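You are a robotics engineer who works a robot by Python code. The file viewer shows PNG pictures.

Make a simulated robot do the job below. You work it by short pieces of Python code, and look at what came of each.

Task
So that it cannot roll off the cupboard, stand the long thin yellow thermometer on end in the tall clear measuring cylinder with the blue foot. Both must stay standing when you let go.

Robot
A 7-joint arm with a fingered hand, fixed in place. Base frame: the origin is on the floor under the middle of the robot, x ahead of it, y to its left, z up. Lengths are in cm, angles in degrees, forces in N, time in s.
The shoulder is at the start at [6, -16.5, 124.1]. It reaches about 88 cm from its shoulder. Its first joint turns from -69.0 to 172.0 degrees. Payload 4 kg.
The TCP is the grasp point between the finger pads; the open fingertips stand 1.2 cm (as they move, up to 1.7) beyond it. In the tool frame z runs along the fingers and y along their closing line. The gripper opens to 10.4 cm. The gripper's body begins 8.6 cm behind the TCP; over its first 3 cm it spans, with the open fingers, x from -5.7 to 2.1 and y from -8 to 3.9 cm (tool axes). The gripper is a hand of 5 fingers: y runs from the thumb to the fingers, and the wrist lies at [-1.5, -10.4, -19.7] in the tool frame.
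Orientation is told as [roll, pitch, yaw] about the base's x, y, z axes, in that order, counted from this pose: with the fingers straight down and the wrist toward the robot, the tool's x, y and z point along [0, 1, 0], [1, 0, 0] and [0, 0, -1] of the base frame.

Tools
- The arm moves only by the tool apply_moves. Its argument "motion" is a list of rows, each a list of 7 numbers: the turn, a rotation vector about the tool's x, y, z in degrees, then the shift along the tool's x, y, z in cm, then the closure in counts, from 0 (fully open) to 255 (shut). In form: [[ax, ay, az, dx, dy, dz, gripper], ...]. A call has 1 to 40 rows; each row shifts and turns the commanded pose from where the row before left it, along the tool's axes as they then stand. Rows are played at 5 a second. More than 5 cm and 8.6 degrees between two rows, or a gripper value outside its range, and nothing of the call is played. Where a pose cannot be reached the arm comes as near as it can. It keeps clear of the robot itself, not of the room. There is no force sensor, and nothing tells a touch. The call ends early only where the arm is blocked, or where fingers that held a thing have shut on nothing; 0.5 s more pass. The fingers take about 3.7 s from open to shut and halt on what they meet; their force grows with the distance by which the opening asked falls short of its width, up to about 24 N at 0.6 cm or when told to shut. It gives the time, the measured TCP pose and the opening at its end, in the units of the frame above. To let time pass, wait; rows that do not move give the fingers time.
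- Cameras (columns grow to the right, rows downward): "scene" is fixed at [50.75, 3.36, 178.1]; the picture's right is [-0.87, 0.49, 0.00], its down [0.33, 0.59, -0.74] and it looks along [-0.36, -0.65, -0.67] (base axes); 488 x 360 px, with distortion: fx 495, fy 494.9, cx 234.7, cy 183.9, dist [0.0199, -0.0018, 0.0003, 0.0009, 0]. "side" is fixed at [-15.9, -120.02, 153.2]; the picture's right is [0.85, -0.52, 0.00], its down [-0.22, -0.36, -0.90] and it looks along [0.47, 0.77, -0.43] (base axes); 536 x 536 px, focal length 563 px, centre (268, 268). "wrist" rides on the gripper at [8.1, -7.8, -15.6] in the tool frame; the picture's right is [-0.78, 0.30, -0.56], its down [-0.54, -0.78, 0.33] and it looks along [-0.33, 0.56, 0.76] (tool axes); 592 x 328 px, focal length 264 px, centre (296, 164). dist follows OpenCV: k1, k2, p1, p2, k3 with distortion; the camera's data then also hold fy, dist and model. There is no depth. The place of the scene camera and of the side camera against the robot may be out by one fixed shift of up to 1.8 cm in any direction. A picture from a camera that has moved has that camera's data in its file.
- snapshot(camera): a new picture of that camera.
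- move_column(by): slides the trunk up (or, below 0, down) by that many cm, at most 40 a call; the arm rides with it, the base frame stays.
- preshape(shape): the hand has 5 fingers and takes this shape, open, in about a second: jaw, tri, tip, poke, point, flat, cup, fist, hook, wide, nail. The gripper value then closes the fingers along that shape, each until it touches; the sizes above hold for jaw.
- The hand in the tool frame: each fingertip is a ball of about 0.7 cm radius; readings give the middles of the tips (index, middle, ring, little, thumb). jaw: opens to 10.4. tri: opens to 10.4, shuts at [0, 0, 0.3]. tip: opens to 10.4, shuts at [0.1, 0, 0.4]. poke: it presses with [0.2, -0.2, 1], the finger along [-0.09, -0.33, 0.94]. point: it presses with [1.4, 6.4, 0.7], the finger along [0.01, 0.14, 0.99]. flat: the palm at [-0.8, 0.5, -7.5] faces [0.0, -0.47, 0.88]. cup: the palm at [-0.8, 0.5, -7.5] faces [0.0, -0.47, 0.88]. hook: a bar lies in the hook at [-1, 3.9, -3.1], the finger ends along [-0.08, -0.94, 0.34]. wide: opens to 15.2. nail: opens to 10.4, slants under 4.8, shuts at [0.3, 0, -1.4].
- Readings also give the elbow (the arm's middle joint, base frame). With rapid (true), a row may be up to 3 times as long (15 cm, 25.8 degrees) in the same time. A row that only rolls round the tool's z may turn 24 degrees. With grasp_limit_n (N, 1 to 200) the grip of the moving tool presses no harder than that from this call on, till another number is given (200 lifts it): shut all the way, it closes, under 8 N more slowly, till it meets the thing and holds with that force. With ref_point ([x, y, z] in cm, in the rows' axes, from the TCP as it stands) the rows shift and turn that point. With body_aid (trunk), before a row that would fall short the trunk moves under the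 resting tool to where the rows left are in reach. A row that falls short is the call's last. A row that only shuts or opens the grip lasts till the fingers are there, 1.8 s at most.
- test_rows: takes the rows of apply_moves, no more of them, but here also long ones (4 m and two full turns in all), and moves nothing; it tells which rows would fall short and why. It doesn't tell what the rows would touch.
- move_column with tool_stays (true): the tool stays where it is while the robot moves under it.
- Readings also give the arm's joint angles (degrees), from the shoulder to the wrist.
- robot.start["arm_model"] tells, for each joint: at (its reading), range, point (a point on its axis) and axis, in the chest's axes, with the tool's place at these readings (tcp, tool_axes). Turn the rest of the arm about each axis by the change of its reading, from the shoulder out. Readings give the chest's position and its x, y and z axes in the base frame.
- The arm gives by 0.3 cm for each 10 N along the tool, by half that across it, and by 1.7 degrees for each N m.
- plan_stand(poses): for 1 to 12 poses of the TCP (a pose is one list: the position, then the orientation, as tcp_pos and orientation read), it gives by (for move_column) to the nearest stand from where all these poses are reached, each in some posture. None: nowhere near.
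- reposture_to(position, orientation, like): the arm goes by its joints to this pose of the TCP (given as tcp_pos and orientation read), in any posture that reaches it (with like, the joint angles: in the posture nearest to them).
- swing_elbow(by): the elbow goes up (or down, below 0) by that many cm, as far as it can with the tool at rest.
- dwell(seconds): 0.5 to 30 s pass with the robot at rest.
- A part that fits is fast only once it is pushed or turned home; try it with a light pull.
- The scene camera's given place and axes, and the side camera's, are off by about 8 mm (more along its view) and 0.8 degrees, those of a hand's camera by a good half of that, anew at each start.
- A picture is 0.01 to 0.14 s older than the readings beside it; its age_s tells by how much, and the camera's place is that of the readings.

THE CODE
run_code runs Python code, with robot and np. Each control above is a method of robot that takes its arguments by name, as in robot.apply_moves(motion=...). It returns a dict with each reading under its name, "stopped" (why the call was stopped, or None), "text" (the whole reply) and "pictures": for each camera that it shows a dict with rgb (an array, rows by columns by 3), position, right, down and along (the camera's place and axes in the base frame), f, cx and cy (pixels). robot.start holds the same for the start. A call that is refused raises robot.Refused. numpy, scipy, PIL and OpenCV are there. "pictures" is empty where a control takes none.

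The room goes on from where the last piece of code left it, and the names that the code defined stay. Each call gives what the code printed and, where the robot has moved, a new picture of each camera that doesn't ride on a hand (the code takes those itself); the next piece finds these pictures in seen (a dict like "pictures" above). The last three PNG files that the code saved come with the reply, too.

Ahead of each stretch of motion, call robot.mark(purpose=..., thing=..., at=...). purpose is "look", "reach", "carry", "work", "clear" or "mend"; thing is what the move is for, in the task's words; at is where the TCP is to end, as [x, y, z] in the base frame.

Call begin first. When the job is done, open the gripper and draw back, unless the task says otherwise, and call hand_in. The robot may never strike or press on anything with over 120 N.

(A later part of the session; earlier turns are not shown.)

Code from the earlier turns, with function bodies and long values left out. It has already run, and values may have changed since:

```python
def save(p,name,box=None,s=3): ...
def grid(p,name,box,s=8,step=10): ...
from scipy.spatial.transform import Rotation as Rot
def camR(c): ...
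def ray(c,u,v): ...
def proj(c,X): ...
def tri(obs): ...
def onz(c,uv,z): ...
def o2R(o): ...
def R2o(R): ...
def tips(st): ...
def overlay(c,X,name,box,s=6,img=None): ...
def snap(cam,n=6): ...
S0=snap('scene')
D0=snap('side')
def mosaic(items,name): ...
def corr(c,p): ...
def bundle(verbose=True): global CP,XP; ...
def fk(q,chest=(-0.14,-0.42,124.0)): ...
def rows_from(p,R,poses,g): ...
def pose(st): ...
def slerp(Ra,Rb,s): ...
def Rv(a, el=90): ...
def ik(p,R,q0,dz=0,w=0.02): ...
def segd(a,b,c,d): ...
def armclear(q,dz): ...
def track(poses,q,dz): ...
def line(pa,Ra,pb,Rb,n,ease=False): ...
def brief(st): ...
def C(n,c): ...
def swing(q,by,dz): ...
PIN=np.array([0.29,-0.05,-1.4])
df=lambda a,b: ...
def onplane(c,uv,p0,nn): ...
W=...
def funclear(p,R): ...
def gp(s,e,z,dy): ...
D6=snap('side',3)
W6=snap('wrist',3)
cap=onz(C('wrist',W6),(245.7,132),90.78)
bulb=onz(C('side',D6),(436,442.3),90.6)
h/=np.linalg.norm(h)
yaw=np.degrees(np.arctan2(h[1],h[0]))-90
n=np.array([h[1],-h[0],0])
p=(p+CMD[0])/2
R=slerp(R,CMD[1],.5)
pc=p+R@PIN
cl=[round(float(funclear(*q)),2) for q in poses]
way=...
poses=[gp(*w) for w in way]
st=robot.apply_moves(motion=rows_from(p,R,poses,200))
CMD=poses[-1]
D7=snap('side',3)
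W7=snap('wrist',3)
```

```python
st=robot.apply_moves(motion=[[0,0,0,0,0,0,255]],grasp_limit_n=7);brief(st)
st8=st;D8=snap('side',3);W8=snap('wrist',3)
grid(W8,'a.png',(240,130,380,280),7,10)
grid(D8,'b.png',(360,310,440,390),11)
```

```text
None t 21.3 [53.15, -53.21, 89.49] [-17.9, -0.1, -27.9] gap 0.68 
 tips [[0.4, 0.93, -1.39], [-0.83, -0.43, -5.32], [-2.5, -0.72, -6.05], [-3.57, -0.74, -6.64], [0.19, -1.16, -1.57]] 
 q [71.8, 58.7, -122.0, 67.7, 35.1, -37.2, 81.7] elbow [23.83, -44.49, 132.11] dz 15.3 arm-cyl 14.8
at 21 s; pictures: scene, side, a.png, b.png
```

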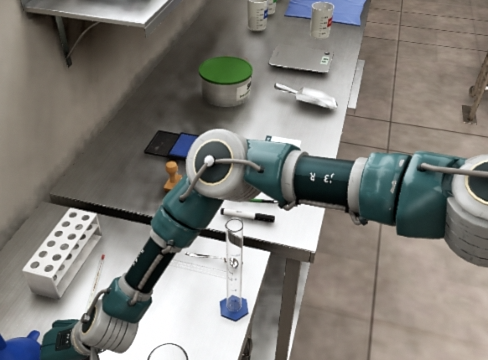

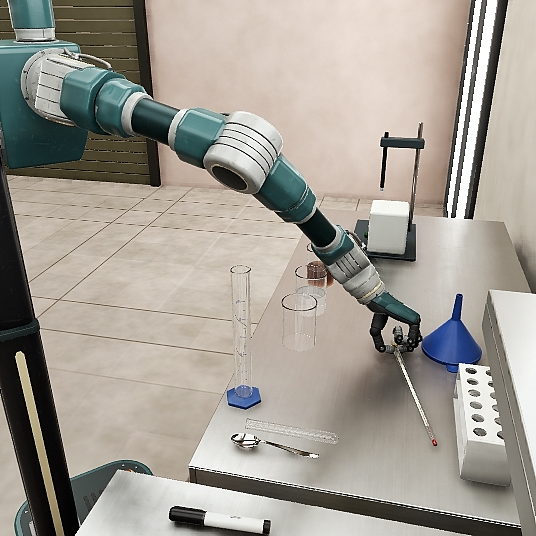

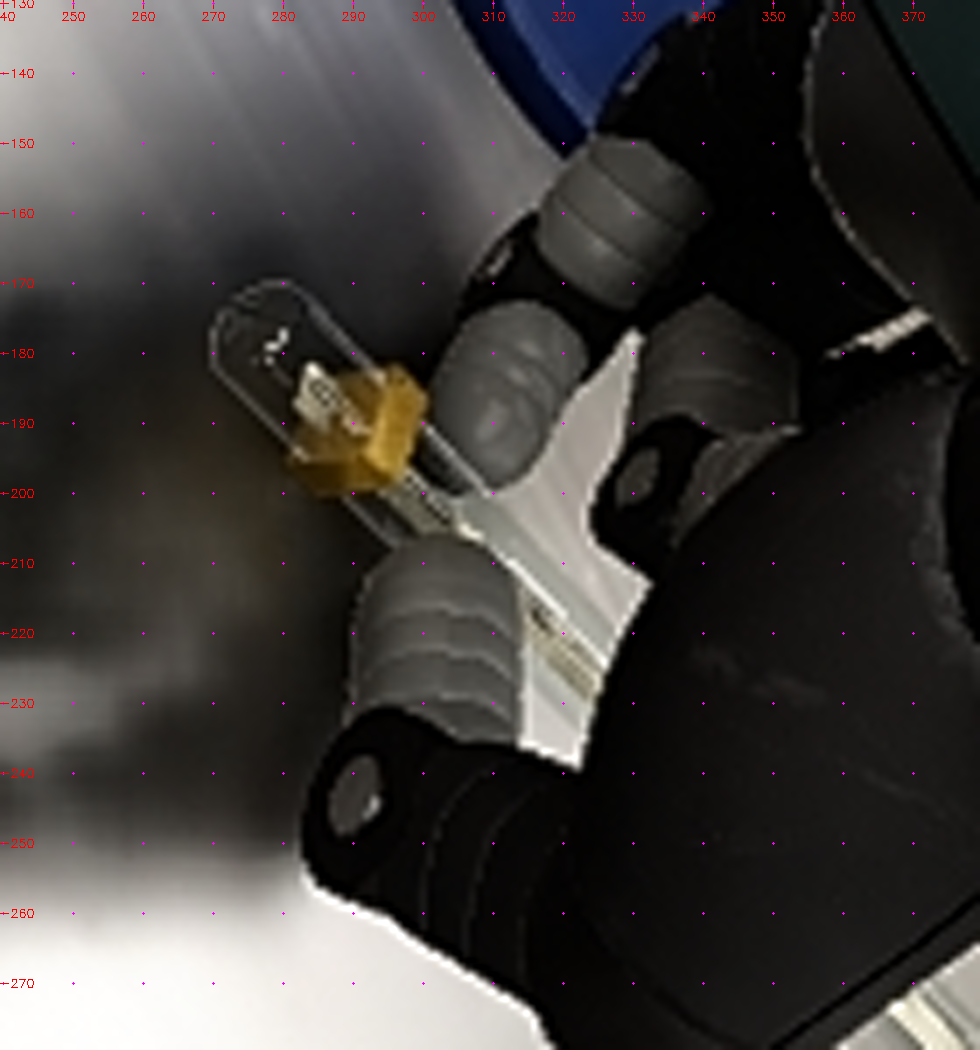

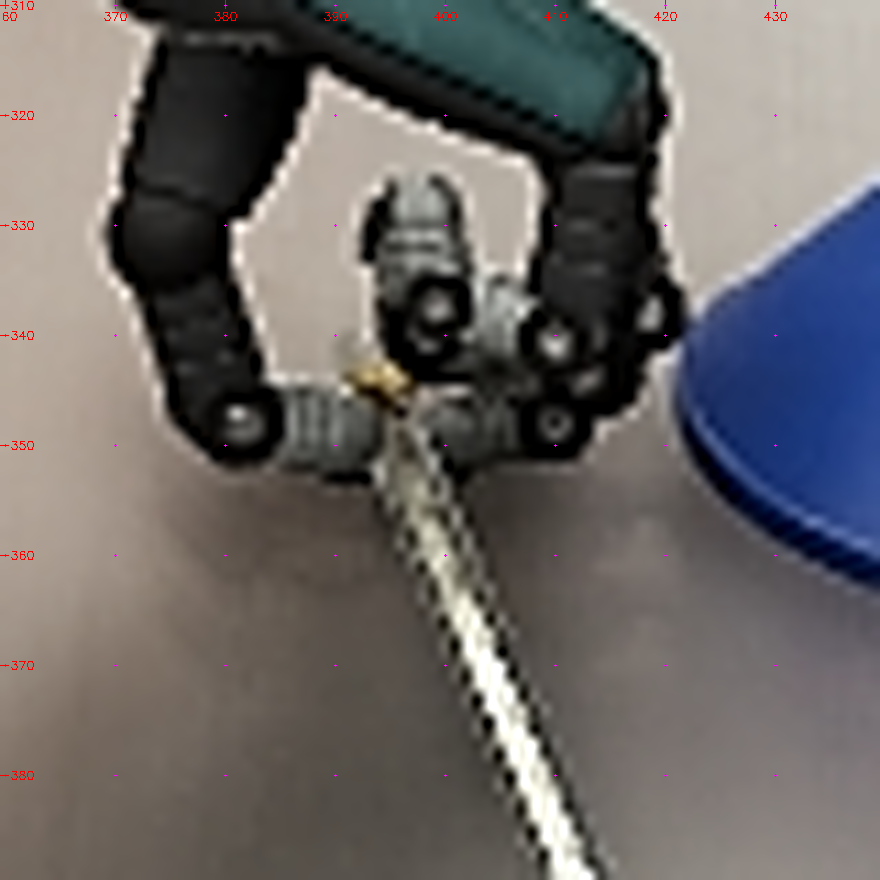

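```python
PIN=np.array([0.3,-0.11,-1.48])
p,R=CMD;pc=p+R@PIN
B=onz(C('side',D8),(434.3,442.3),90.6);print(B,pc,np.linalg.norm(pc-B))
hh=pc-B;hh[2]=0;hh/=np.linalg.norm(hh);nn=np.array([hh[1],-hh[0],0])
def piv(a):
    Q=Rot.from_rotvec(nn*np.radians(a)).as_matrix();return B+Q@(p-B)+[0,0,min(a,10)*.02],Q@R
P1=[piv(a) for a in (1.7,3.6,6,9,13,17.5,22.5,27.5,32.5,37,41,44,45)]
CY=XP['cyltop']
for a in (45,55,65,75):
  for el in (72,55):
    RA=Rv(a,el)
    ps=P1[3::3]+[(np.array([35,-58,135.])-RA@PIN,RA),(CY+[0,0,29]-RA@PIN,RA),(CY+[0,0,1.5]-RA@PIN,RA),(CY+[0,0,6]-RA@PIN-RA[:,2]*7,RA)]
    print(a,el,robot.test_rows(motion=rows_from(p,R,ps,255))['text'].split('\n')[0][:150])
for o in track(P1[::3],st['joint angles'],15.3): print(o)
```

```text
[ 40.7  -74.96  90.6 ] [ 53.38 -52.61  90.82] 25.703307573163464
45 72 every row is in reach
45 55 every row is in reach
55 72 every row is in reach
55 55 every row is in reach
65 72 every row is in reach
65 55 every row is in reach
75 72 every row is in reach
75 55 every row is in reach
(array([  72.23,   59.24, -121.92,   67.  ,   37.33,  -34.71,   80.01]), np.float64(0.010889291961299846), array([ 23.5 , -44.85, 132.69]), np.float64(14.806663993506852))
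(array([  76.52,   65.71, -121.18,   72.02,   41.94,  -30.15,   75.85]), np.float64(0.023335400955196067), array([ 20.75, -46.78, 134.82]), np.float64(14.848716115938641))
(array([  83.39,   76.07, -120.49,   76.08,   62.96,  -21.12,   56.76]), np.float64(0.1613785934912538), array([ 15.55, -49.07, 137.32]), np.float64(15.357606583128785))
(array([  80.18,   84.8 , -109.55,   73.74,  111.19,  -20.52,   11.12]), np.float64(0.4238222788429825), array([ 10.65, -50.17, 137.96]), np.float64(16.814440176837266))
(array([  77.47,   87.06, -105.46,   68.02,  140.37,  -26.32,  -14.23]), np.float64(0.200204120733871), array([  9.34, -50.33, 138.15]), np.float64(18.2952812363555))
at 21 s; pictures: scene, side
```

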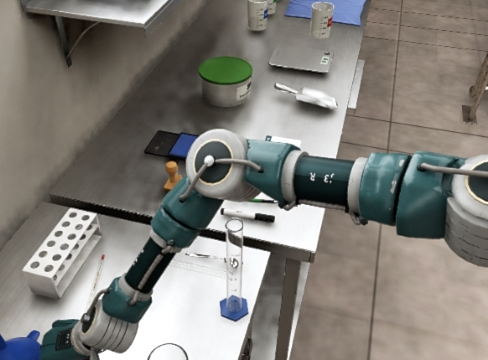

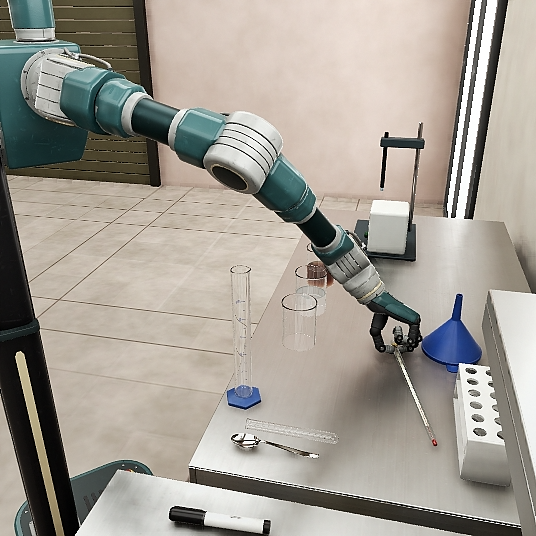

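```python
robot.mark(purpose='carry',thing='long thin yellow thermometer',at=[float(v) for v in CY+[0,0,2.5]-Rv(60,72)@PIN])
P1=[piv(a) for a in (1.7,3.6,6,9,13,17.5,22.5,27.5,32.5,37.5,42.5,47,50.5,53,54)]
rows=rows_from(p,R,P1,255);t=robot.test_rows(motion=rows)['text'];print(t)
if t.startswith('every'):
    st=robot.apply_moves(motion=rows);brief(st);CMD=P1[-1];print(CMD[0],R2o(CMD[1]))
    st9=st;S9=snap('scene',3);D9=snap('side',3);W9=snap('wrist',3)
    grid(W9,'a.png',(240,130,440,328),5,10)
    grid(D9,'b.png',(330,210,490,470),4)
```

```text
every row is in reach
fingertips at the last pose, as now bent (base frame): [[49.0, -62.3, 111.7], [46.2, -64.6, 114.1], [45.1, -66.0, 113.8], [44.4, -67.1, 113.6], [47.0, -61.6, 111.7]]
None t 24.8 [48.43, -61.6, 110.21] [35.7, -1.7, -28.5] gap 0.64 
 tips [[0.4, 0.93, -1.39], [-0.95, -0.43, -5.47], [-2.43, -0.6, -6.25], [-3.62, -0.67, -6.77], [0.21, -1.25, -1.53]] 
 q [78.3, 89.0, -106.2, 61.7, 160.3, -35.6, -28.9] elbow [8.07, -50.84, 138.26] dz 15.3 arm-cyl 20.1
[ 48.49 -61.5  110.35] [ 35.99  -1.53 -28.45]
at 25 s; pictures: scene, side, a.png, b.png
```

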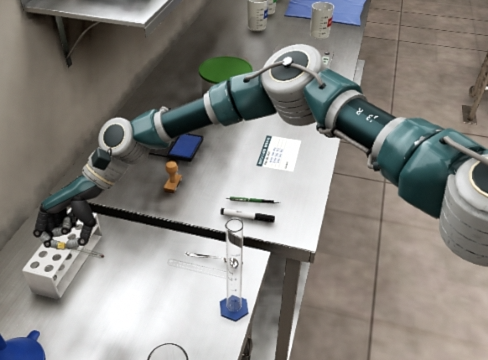

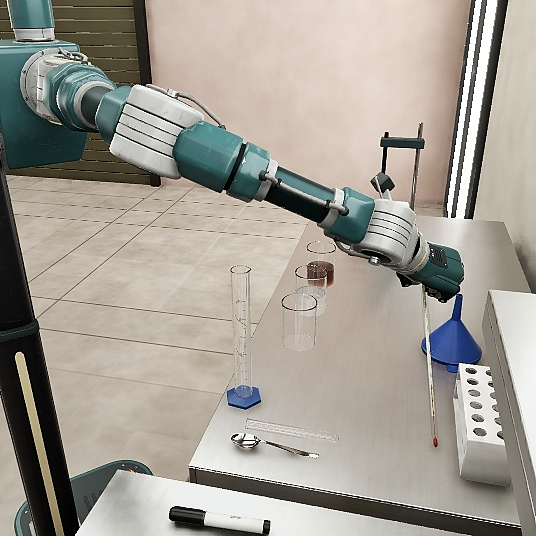

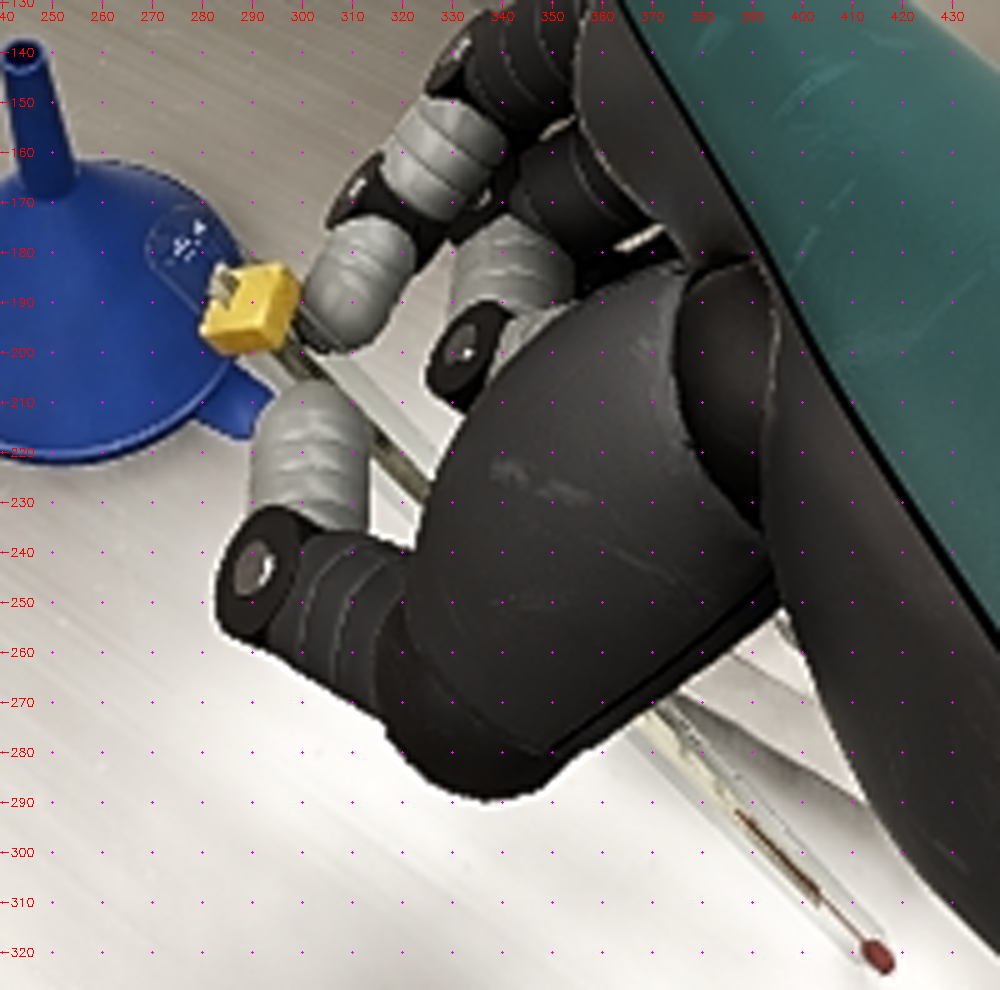

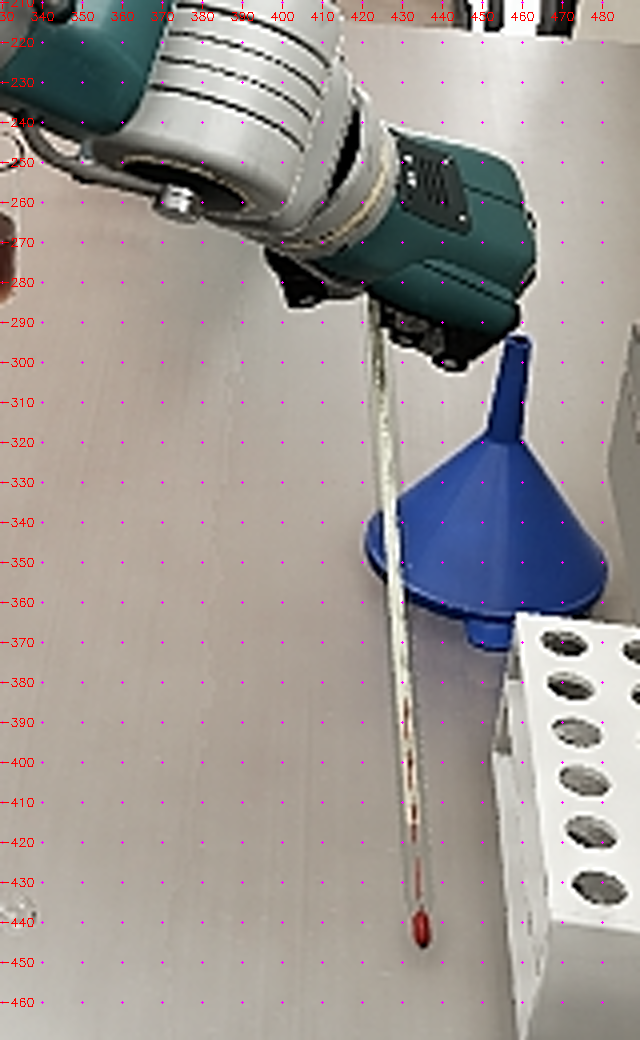

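```python
p,R=CMD;pc=p+R@PIN
RA=Rot.from_rotvec(nn*np.radians(36)).as_matrix()@R
def bez(P,s):
    P=[np.array(x,float) for x in P]
    while len(P)>1: P=[a+(b-a)*s for a,b in zip(P[:-1],P[1:])]
    return P[0]
def eas(n):
    ss=np.arange(1,n+1)/n;return 0.25*ss+0.75*(3*ss**2-2*ss**3)
poses=[]
for s in eas(16):
    R_=slerp(R,RA,min(1,1-(1-s)**1.8));poses.append((bez([pc,[42,-64,120],[38,-60,137],[30,-54.5,143.5]],s)-R_@PIN,R_))
tr=track(poses,st['joint angles'],15.3);print([round(float(o[3])) for o in tr],tr[-1])
rows=rows_from(p,R,poses,255);print(np.linalg.norm(np.array(rows)[:,:3],axis=1).max(),np.linalg.norm(np.array(rows)[:,3:6],axis=1).max())
t=robot.test_rows(motion=rows_from(p,R,poses+[(CY+[0,0,29]-RA@PIN,RA),(CY+[0,0,1.5]-RA@PIN,RA)],255))['text'];print(t)
if t.startswith('every') and min(o[3] for o in tr)>14:
    st=robot.apply_moves(motion=rows);brief(st);CMD=poses[-1];print(CMD[0],R2o(CMD[1]))
    st10=st;S10=snap('scene',3);D10=snap('side',3);W10=snap('wrist',3)
    grid(W10,'a.png',(240,130,440,328),5,10)
    grid(D10,'b.png',(200,20,380,290),4)
    grid(S10,'c.png',(40,20,260,250),4)
```

```text
[20, 21, 22, 22, 23, 24, 25, 27, 28, 29, 31, 32, 33, 34, 35, 35] (array([ 96.52, 124.65, -78.44,  90.18, 151.91, -63.87,  14.08]), np.float64(0.002652127005848822), array([-11.77, -45.57, 137.84]), np.float64(35.183168503283305))
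3.884126607145443 3.5681930085898417
every row is in reach
fingertips at the last pose, as now bent (base frame): [[21.8, -49.4, 116.4], [18.6, -52.5, 116.4], [17.9, -53.4, 115.1], [17.3, -54.2, 114.2], [19.8, -48.5, 116.2]]
None t 32.0 [30.75, -53.18, 142.6] [71.7, -1.9, -29.7] gap 0.53 
 tips [[0.34, 0.92, -1.31], [-0.87, -0.23, -5.46], [-2.43, -0.6, -6.25], [-3.62, -0.67, -6.77], [0.21, -1.25, -1.53]] 
 q [-41.0, 57.5, 91.3, 92.4, 121.7, -80.6, 34.3] elbow [-5.07, -46.17, 126.59] dz 15.2 arm-cyl 27.8
[ 30.77 -53.42 142.76] [ 72.    -1.9  -29.57]
at 32 s; pictures: scene, side, a.png, b.png, c.png
```

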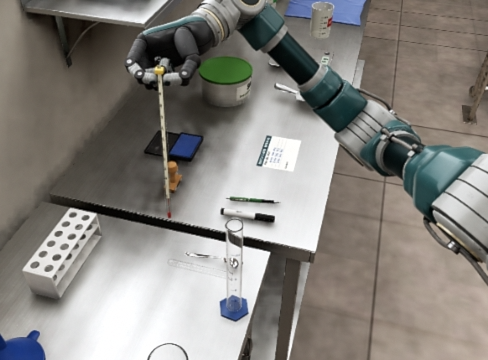

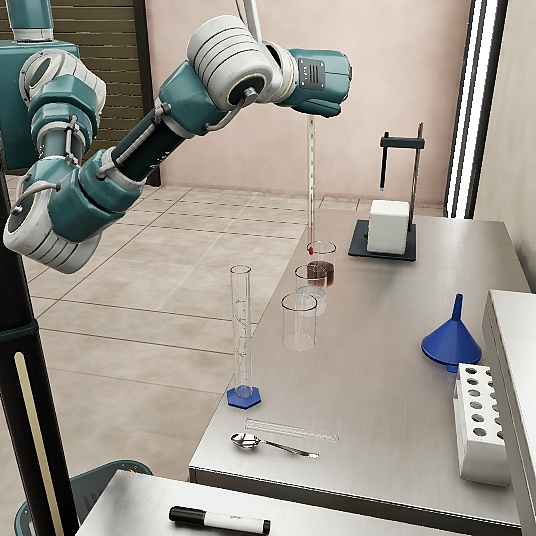

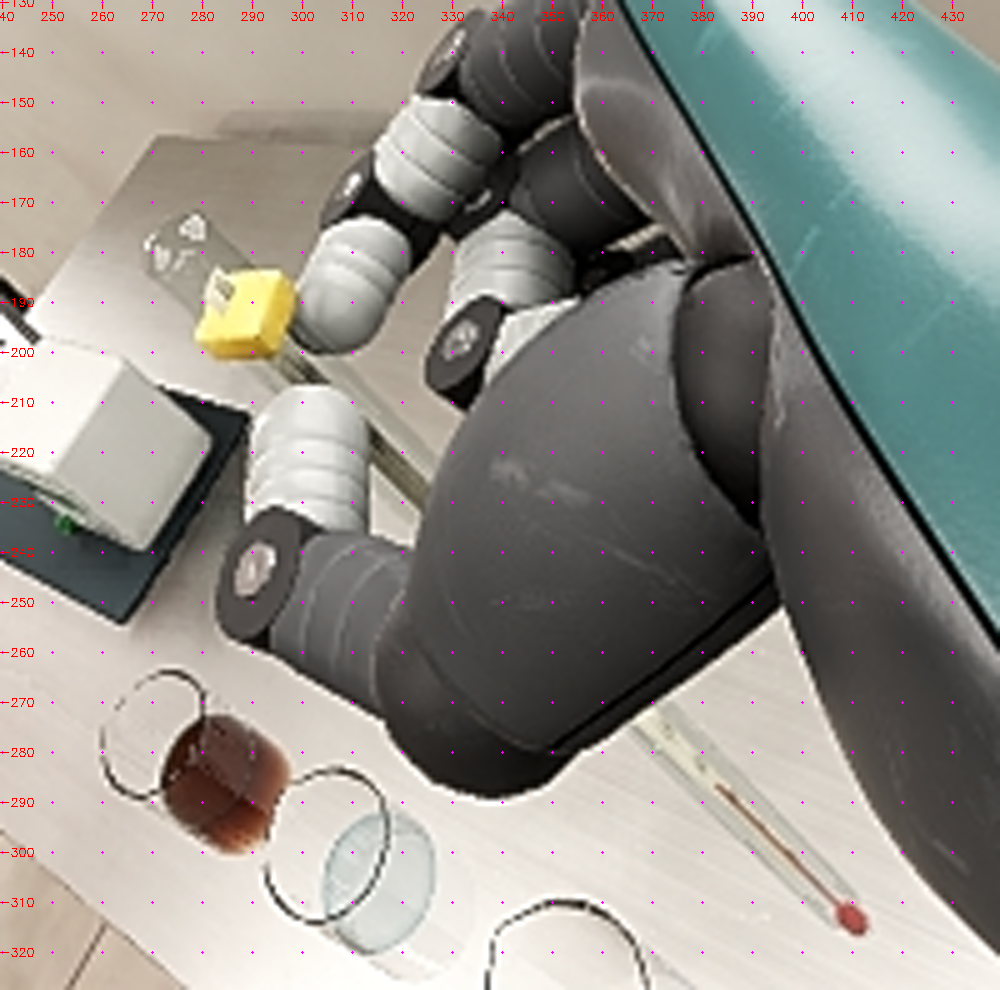

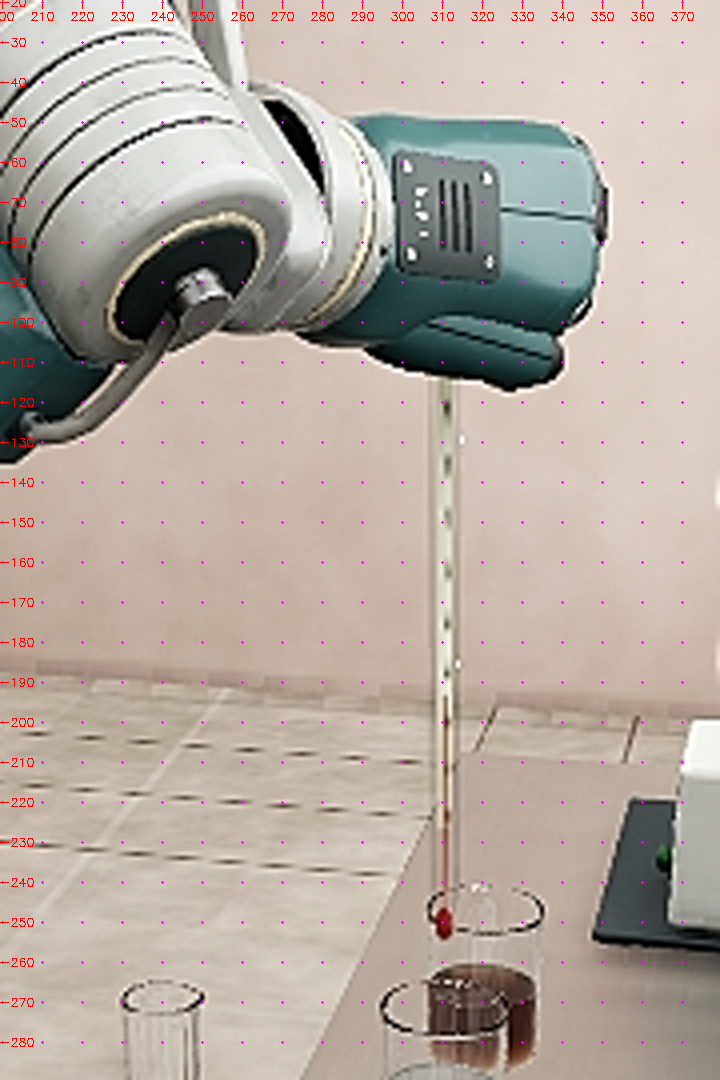

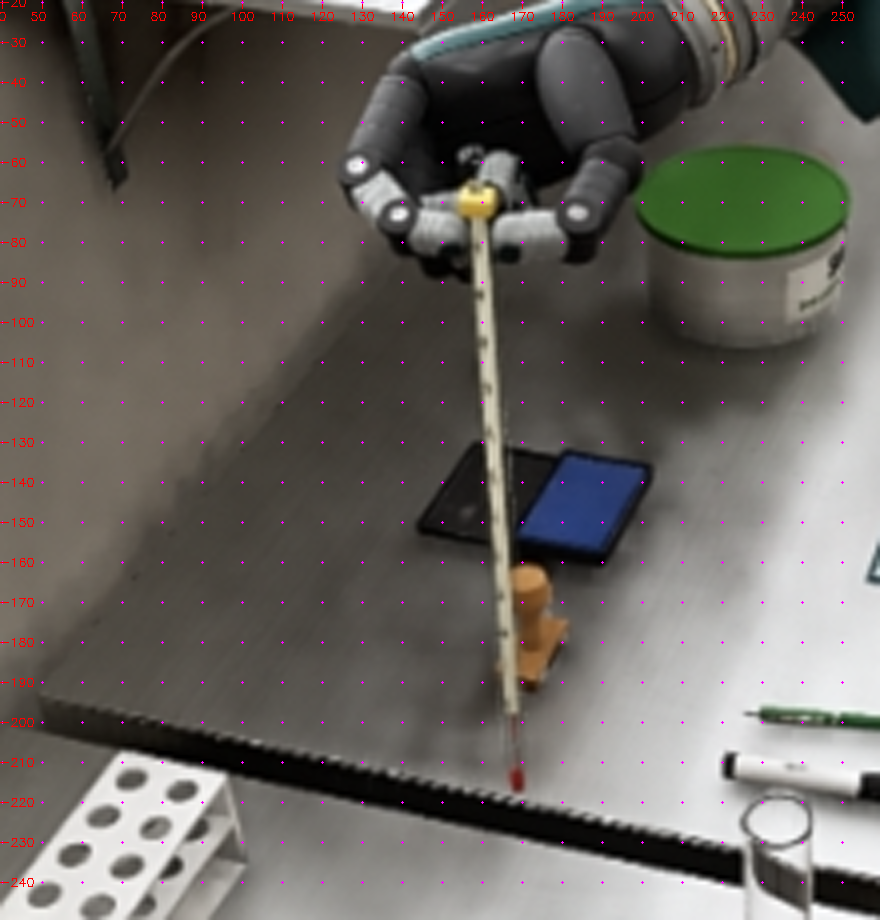

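```python
def blob(c,uv,kind='red',r=7):
    u,v=int(round(uv[0])),int(round(uv[1]));im=c['rgb'][max(0,v-r):v+r+1,u-r:u+r+1].astype(float)
    sc=(im[...,0]-im[...,1]) if kind=='red' else (im[...,:2].mean(-1)-im[...,2])
    w=np.clip(sc-(sc.max()+np.median(sc))/2*.8,0,None);Y,X=np.mgrid[:im.shape[0],:im.shape[1]]
    return np.array([(w*X).sum()/w.sum()+u-r,(w*Y).sum()/w.sum()+max(0,v-r)])
ob=[(C('scene',S10),blob(S10,(168.7,214.5))),(C('side',D10),blob(D10,(310.5,250))),(C('wrist',W10),blob(W10,(410,313),r=5))]
print([o[1] for o in ob]);bl,e=tri(ob[:2]);print(bl,e,tri(ob))
cp,e=tri([(C('scene',S10),(158.6,69.7)),(C('wrist',W10),(288.5,192.3))]);print(cp,e,np.linalg.norm(cp-bl))
p,R=pose(st);print('pinch',p+R@PIN,'cmd',CMD[0]+CMD[1]@PIN,'cap in tool',R.T@(cp-p))
CY2,e=tri([(C('scene',S0),(233.7,225.1)),(C('side',D0),(240.2,269))]);print(CY2,e,tri([(C('scene',S0),(233.4,307)),(C('side',D0),(243.3,394.7))]),tri([(C('scene',S0),(233.4,305)),(C('side',D0),(243.1,391))]))
mosaic([(W8,(260,160,330,235),6),(W9,(260,160,330,235),6),(W10,(260,160,330,235),6)],'a.png')
mosaic([(S10,(130,50,195,100),10),(S10,(218,210,250,242),13),(D10,(225,255,257,287),13)],'b.png')
```

```text
[array([168.71, 214.26]), array([310.65, 250.01]), array([409.77, 312.99])]
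[ 30.88 -54.04 117.83] [[0.0, -0.0], [0.0, 0.0]] (array([ 30.95, -53.95, 117.87]), [[-0.2, 0.3], [0.1, -0.4], [0.6, 0.6]])
[ 29.98 -53.89 144.91] [[0.0, -0.0], [0.0, -0.0]] 27.087230670449866
pinch [ 29.98 -54.25 143.35] cmd [ 30.  -54.5 143.5] cap in tool [ 1.89 -0.24 -1.67]
[ 21.03 -48.98 114.95] [[0.0, -0.0], [0.0, 0.0]] (array([ 20.96, -49.01,  90.52]), [[0.1, -0.0], [0.1, 0.0]]) (array([ 20.98, -48.97,  91.29]), [[0.2, -0.0], [0.2, 0.0]])
at 32 s; pictures: a.png, b.png
```

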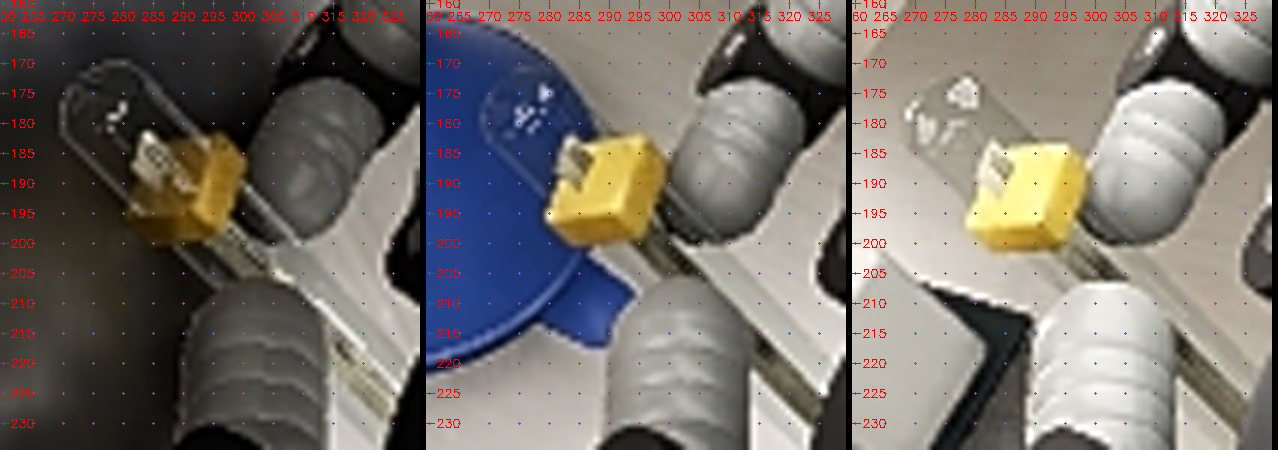

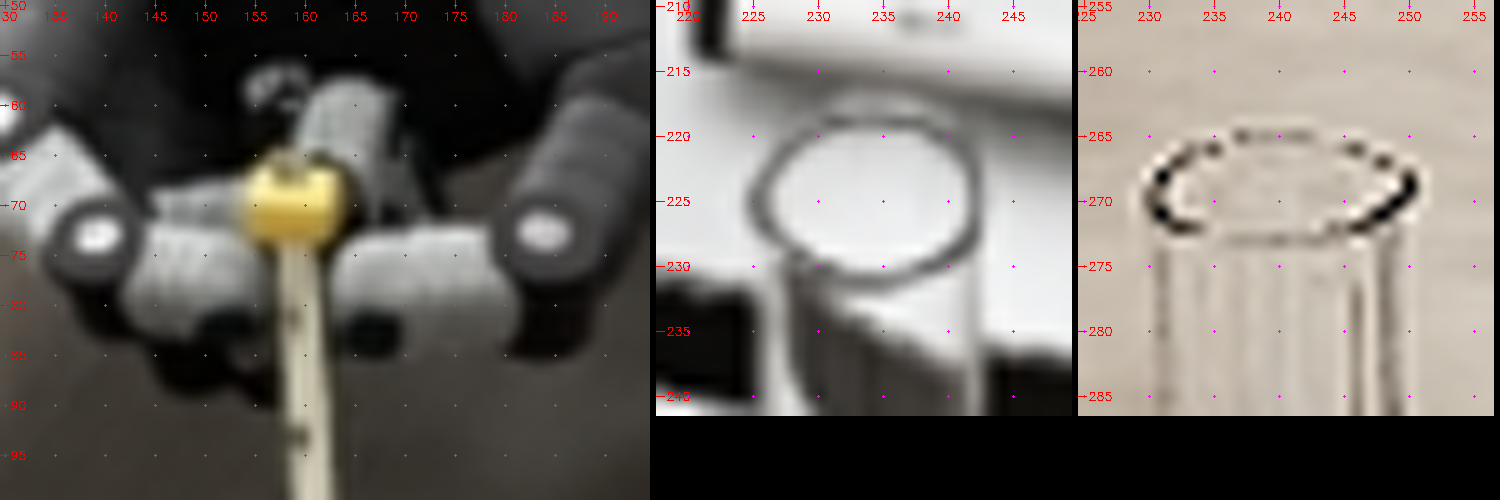

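```python
def upright(cp,bl):
    d=(cp-bl)/np.linalg.norm(cp-bl);ax=np.cross(d,[0,0,1.]);return Rot.from_rotvec(ax/np.linalg.norm(ax)*np.arccos(d[2])).as_matrix()
p,R=pose(st);Q=upright(cp,bl);tb=CY2+[0,0,1.9]
p2,R2=tb+Q@(p-bl),Q@R
poses=[(p+(p2-p)*[s,s,s*s],slerp(R,R2,s)) for s in eas(9)]
st=robot.apply_moves(motion=rows_from(p,R,poses,255));brief(st);CMD=poses[-1];print(CMD[0],R2o(CMD[1]))
def measure(tb):
    global S,D,W,bl,cp
    S=snap('scene',3);D=snap('side',3);W=snap('wrist',3)
    cs,cd,cw=C('scene',S),C('side',D),C('wrist',W)
    bl,e=tri([(cs,blob(S,proj(cs,tb))),(cd,blob(D,proj(cd,tb)))]);print('bulb-mouth',bl-CY2,e)
    cp,e=tri([(cs,blob(S,proj(cs,tb+[0,0,27.1]),'y',9)),(cw,blob(W,(288.5,192.3),'y',14))]);print('cap-mouth',cp-CY2,e,np.linalg.norm(cp-bl),blob(W,(288.5,192.3),'y',14),blob(W,(410,313),r=5))
measure(tb)
mosaic([(S,(210,180,260,245),9),(D,(215,230,265,295),9),(W,(370,270,450,328),8)],'a.png')
```

```text
None t 34.3 [21.78, -48.37, 141.72] [71.3, -0.5, -29.5] gap 0.52 
 tips [[0.34, 0.92, -1.31], [-0.87, -0.23, -5.46], [-2.51, -0.61, -6.08], [-3.67, -0.74, -6.71], [0.29, -1.34, -1.44]] 
 q [-42.9, 45.3, 102.4, 104.7, 124.7, -89.1, 40.4] elbow [-9.58, -42.28, 122.93] dz 15.2 arm-cyl 31.2
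[ 21.72 -48.26 141.61] [ 71.03  -0.1  -29.69]
bulb-mouth [-0.09  0.23  1.93] [[0.7, -0.0], [0.8, 0.0]]
cap-mouth [ 0.   -0.03 28.9 ] [[-0.2, -0.1], [-0.1, 0.5]] 26.96843335097612 [289.97 193.32] [409.14 317.38]
at 34 s; pictures: scene, side, a.png
```

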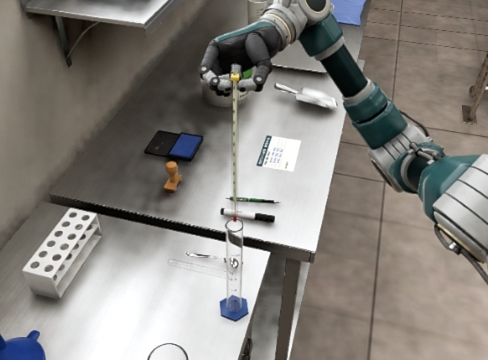

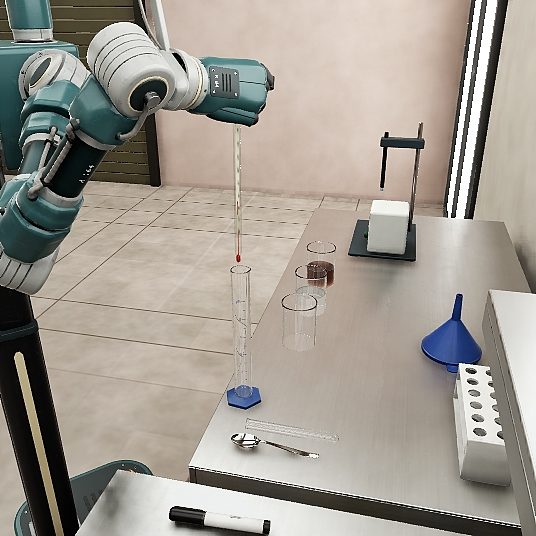

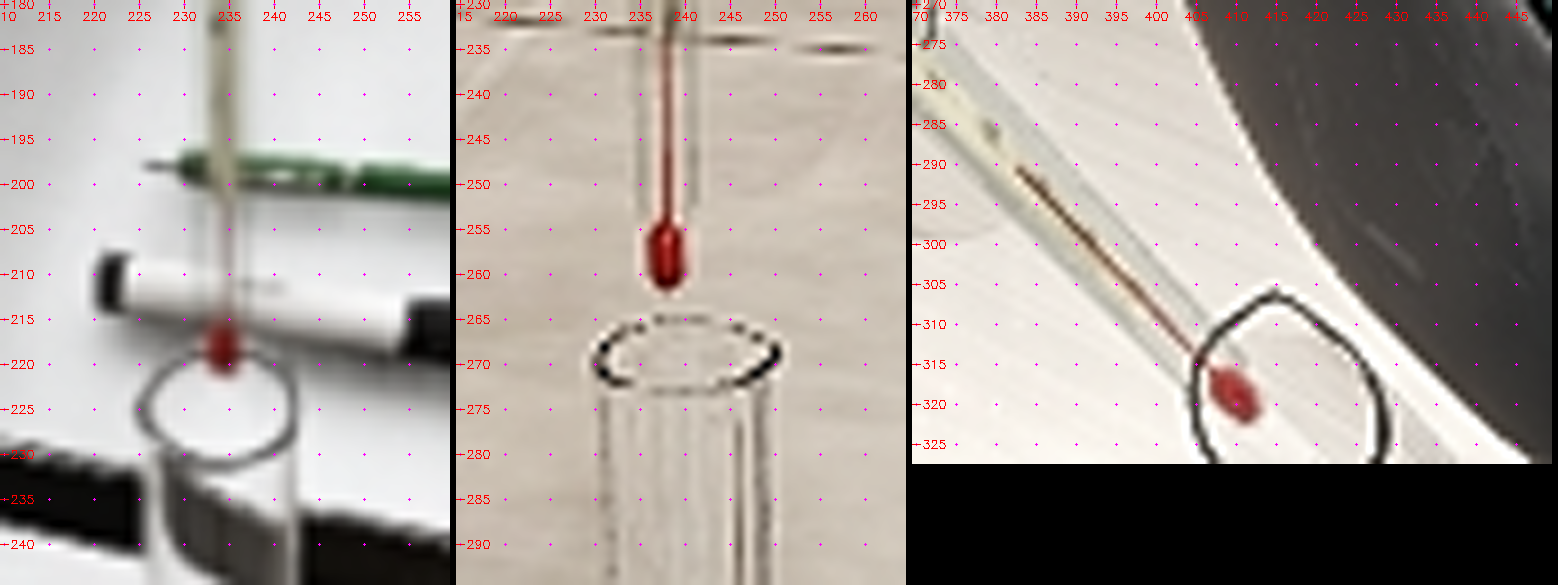

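```python
p,R=pose(st);p=(p+CMD[0])/2;R=slerp(R,CMD[1],.5)
full=[(p+[0,0,-26*s],R) for s in eas(20)]
t=robot.test_rows(motion=rows_from(p,R,full,255))['text'];print(t);print(track(full[::3],st['joint angles'],15.2)[-1])
print('wrist: mouth at',proj(C('wrist',W),CY2),'bulb',proj(C('wrist',W),bl))
if t.startswith('every'):
    poses=[(p+np.array([0.03,-0.1,-12.5])*s,R) for s in eas(12)]
    st=robot.apply_moves(motion=rows_from(p,R,poses,255));brief(st);CMD=poses[-1];print(CMD[0],R2o(CMD[1]))
    measure(CY2+[0,0,-10.6])
    mosaic([(S,(205,190,265,325),7),(D,(210,240,275,415),6),(W,(330,240,450,328),6)],'a.png')
```

```text
every row is in reach
fingertips at the last pose, as now bent (base frame): [[21.9, -49.7, 116.5], [18.7, -52.9, 116.6], [17.9, -53.8, 115.3], [17.3, -54.5, 114.4], [19.9, -48.8, 116.4]]
(array([-32.36,  23.  ,  77.19,  96.23, 112.75, -88.93,   5.86]), np.float64(0.006741124012797349), array([-10.08, -31.66, 113.28]), np.float64(21.445992848619333))
wrist: mouth at [416.57 320.66] bulb [410.58 317.55]
None t 36.9 [21.63, -48.45, 129.19] [71.3, -0.5, -29.5] gap 0.52 
 tips [[0.34, 0.92, -1.31], [-0.87, -0.23, -5.46], [-2.51, -0.61, -6.08], [-3.67, -0.74, -6.71], [0.29, -1.34, -1.44]] 
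 q [-37.3, 32.0, 88.6, 104.9, 119.5, -88.6, 24.2] elbow [-10.74, -35.99, 117.01] dz 15.4 arm-cyl 26.7
[ 21.78 -48.41 129.16] [ 71.17  -0.3  -29.59]
bulb-mouth [ -0.44   0.02 -10.48] [[0.2, -0.0], [0.2, 0.0]]
cap-mouth [-0.07 -0.31 16.49] [[-0.1, -0.1], [-0.1, 0.4]] 26.97008520390645 [289.84 192.87] [410.55 317.79]
at 37 s; pictures: scene, side, a.png
```

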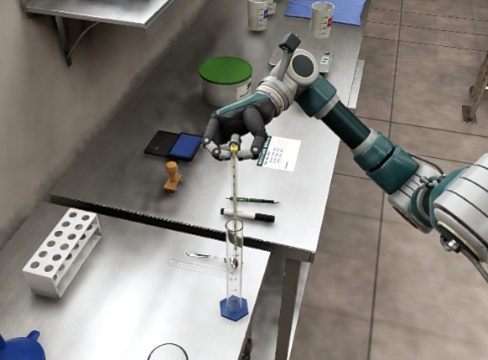

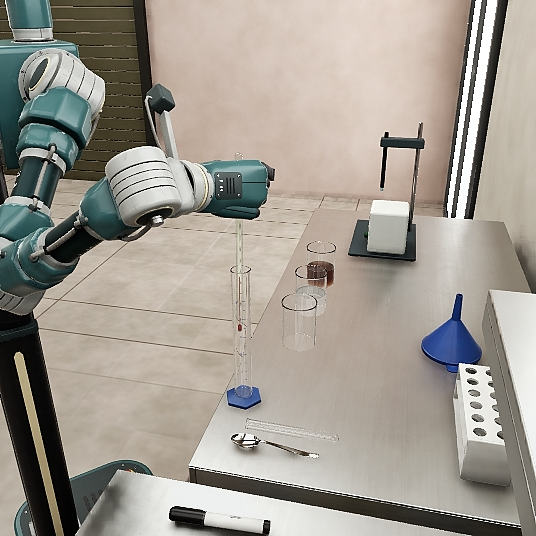

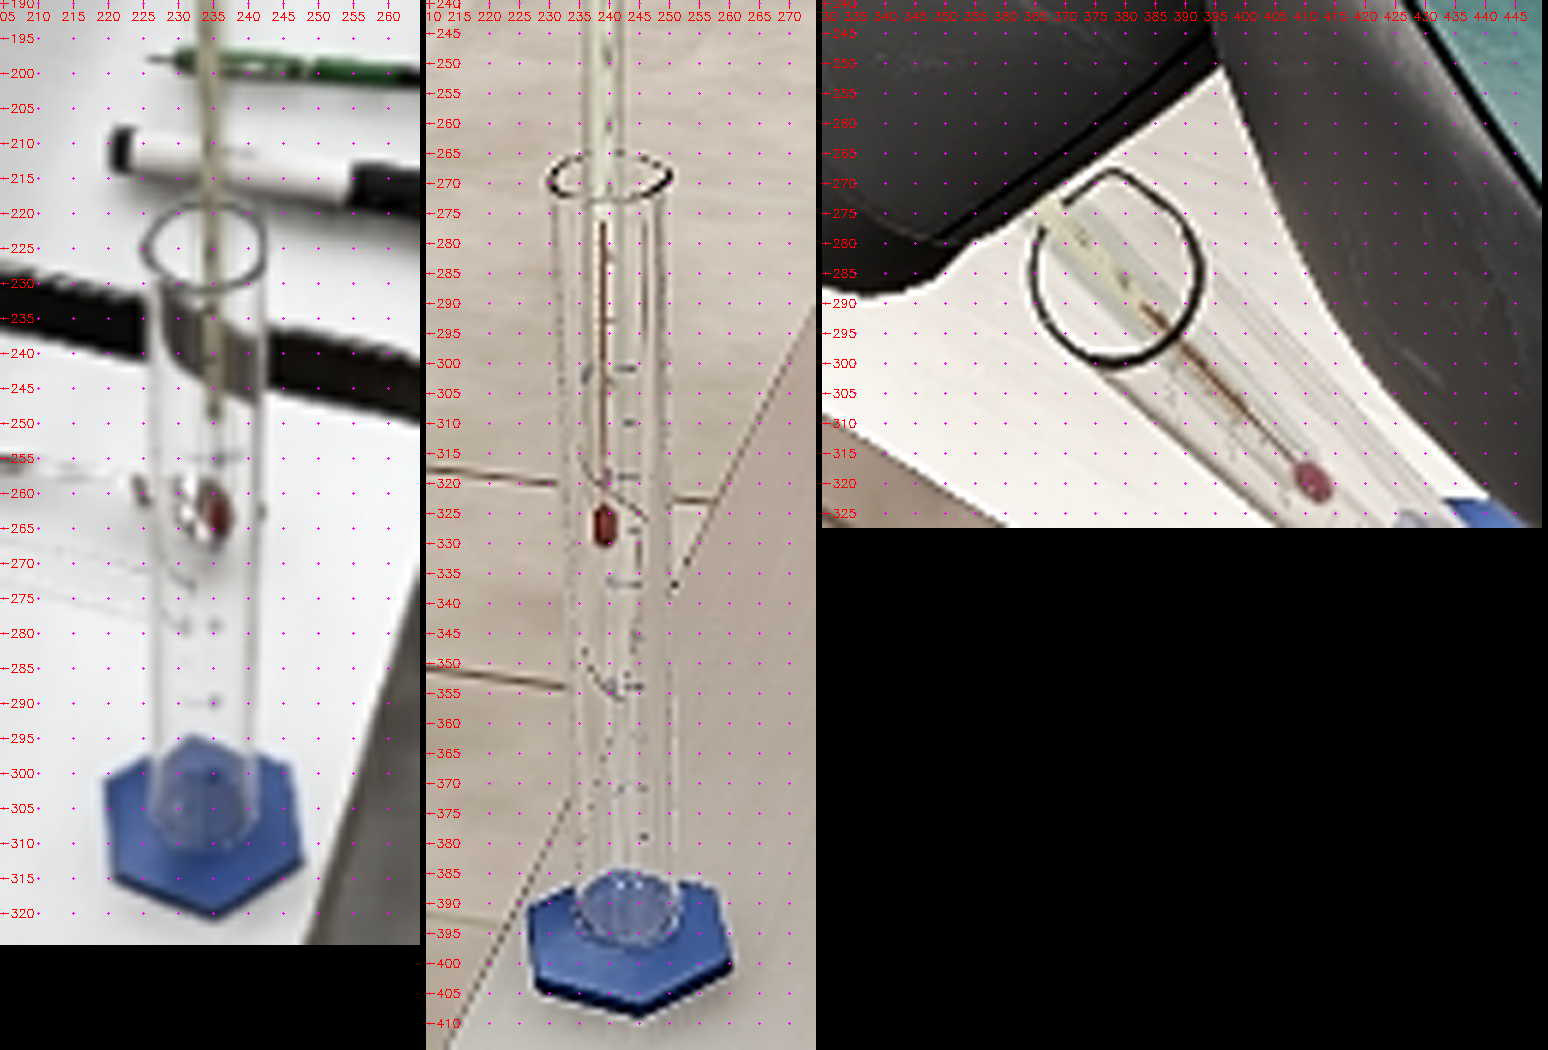

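```python
p,R=CMD
poses=[(p+np.array([0.2,0.1,0])*min(1,2*s)+np.array([0,0,-12.4])*(1-(1-s)**1.25),R) for s in eas(14)]
st=robot.apply_moves(motion=rows_from(p,R,poses,255));brief(st);CMD=poses[-1];print(CMD[0],R2o(CMD[1]))
measure(CY2+[0,0,-22.9])
mosaic([(S,(195,170,275,325),6),(D,(210,230,275,415),5),(W,(260,150,450,328),4)],'a.png')
mosaic([(S,(214,285,254,325),14),(D,(222,372,265,412),14)],'b.png')
```

```text
None t 40.2 [21.79, -48.25, 116.9] [71.2, -0.5, -29.4] gap 0.54 
 tips [[0.31, 0.9, -1.3], [-0.91, -0.25, -5.51], [-2.51, -0.61, -6.08], [-3.67, -0.74, -6.71], [0.36, -1.18, -1.48]] 
 q [-33.2, 23.1, 77.5, 97.8, 113.5, -88.3, 6.7] elbow [-10.45, -31.49, 113.6] dz 15.3 arm-cyl 21.6
[ 21.98 -48.31 116.76] [ 71.17  -0.3  -29.59]
bulb-mouth [ -0.19   0.31 -22.64] [[0.1, -0.0], [0.1, 0.0]]
cap-mouth [ 0.22 -0.05  4.42] [[-0.1, -0.1], [-0.1, 0.2]] 27.065519840774563 [287.67 190.04] [408.88 317.48]
at 40 s; pictures: scene, side, a.png, b.png
```

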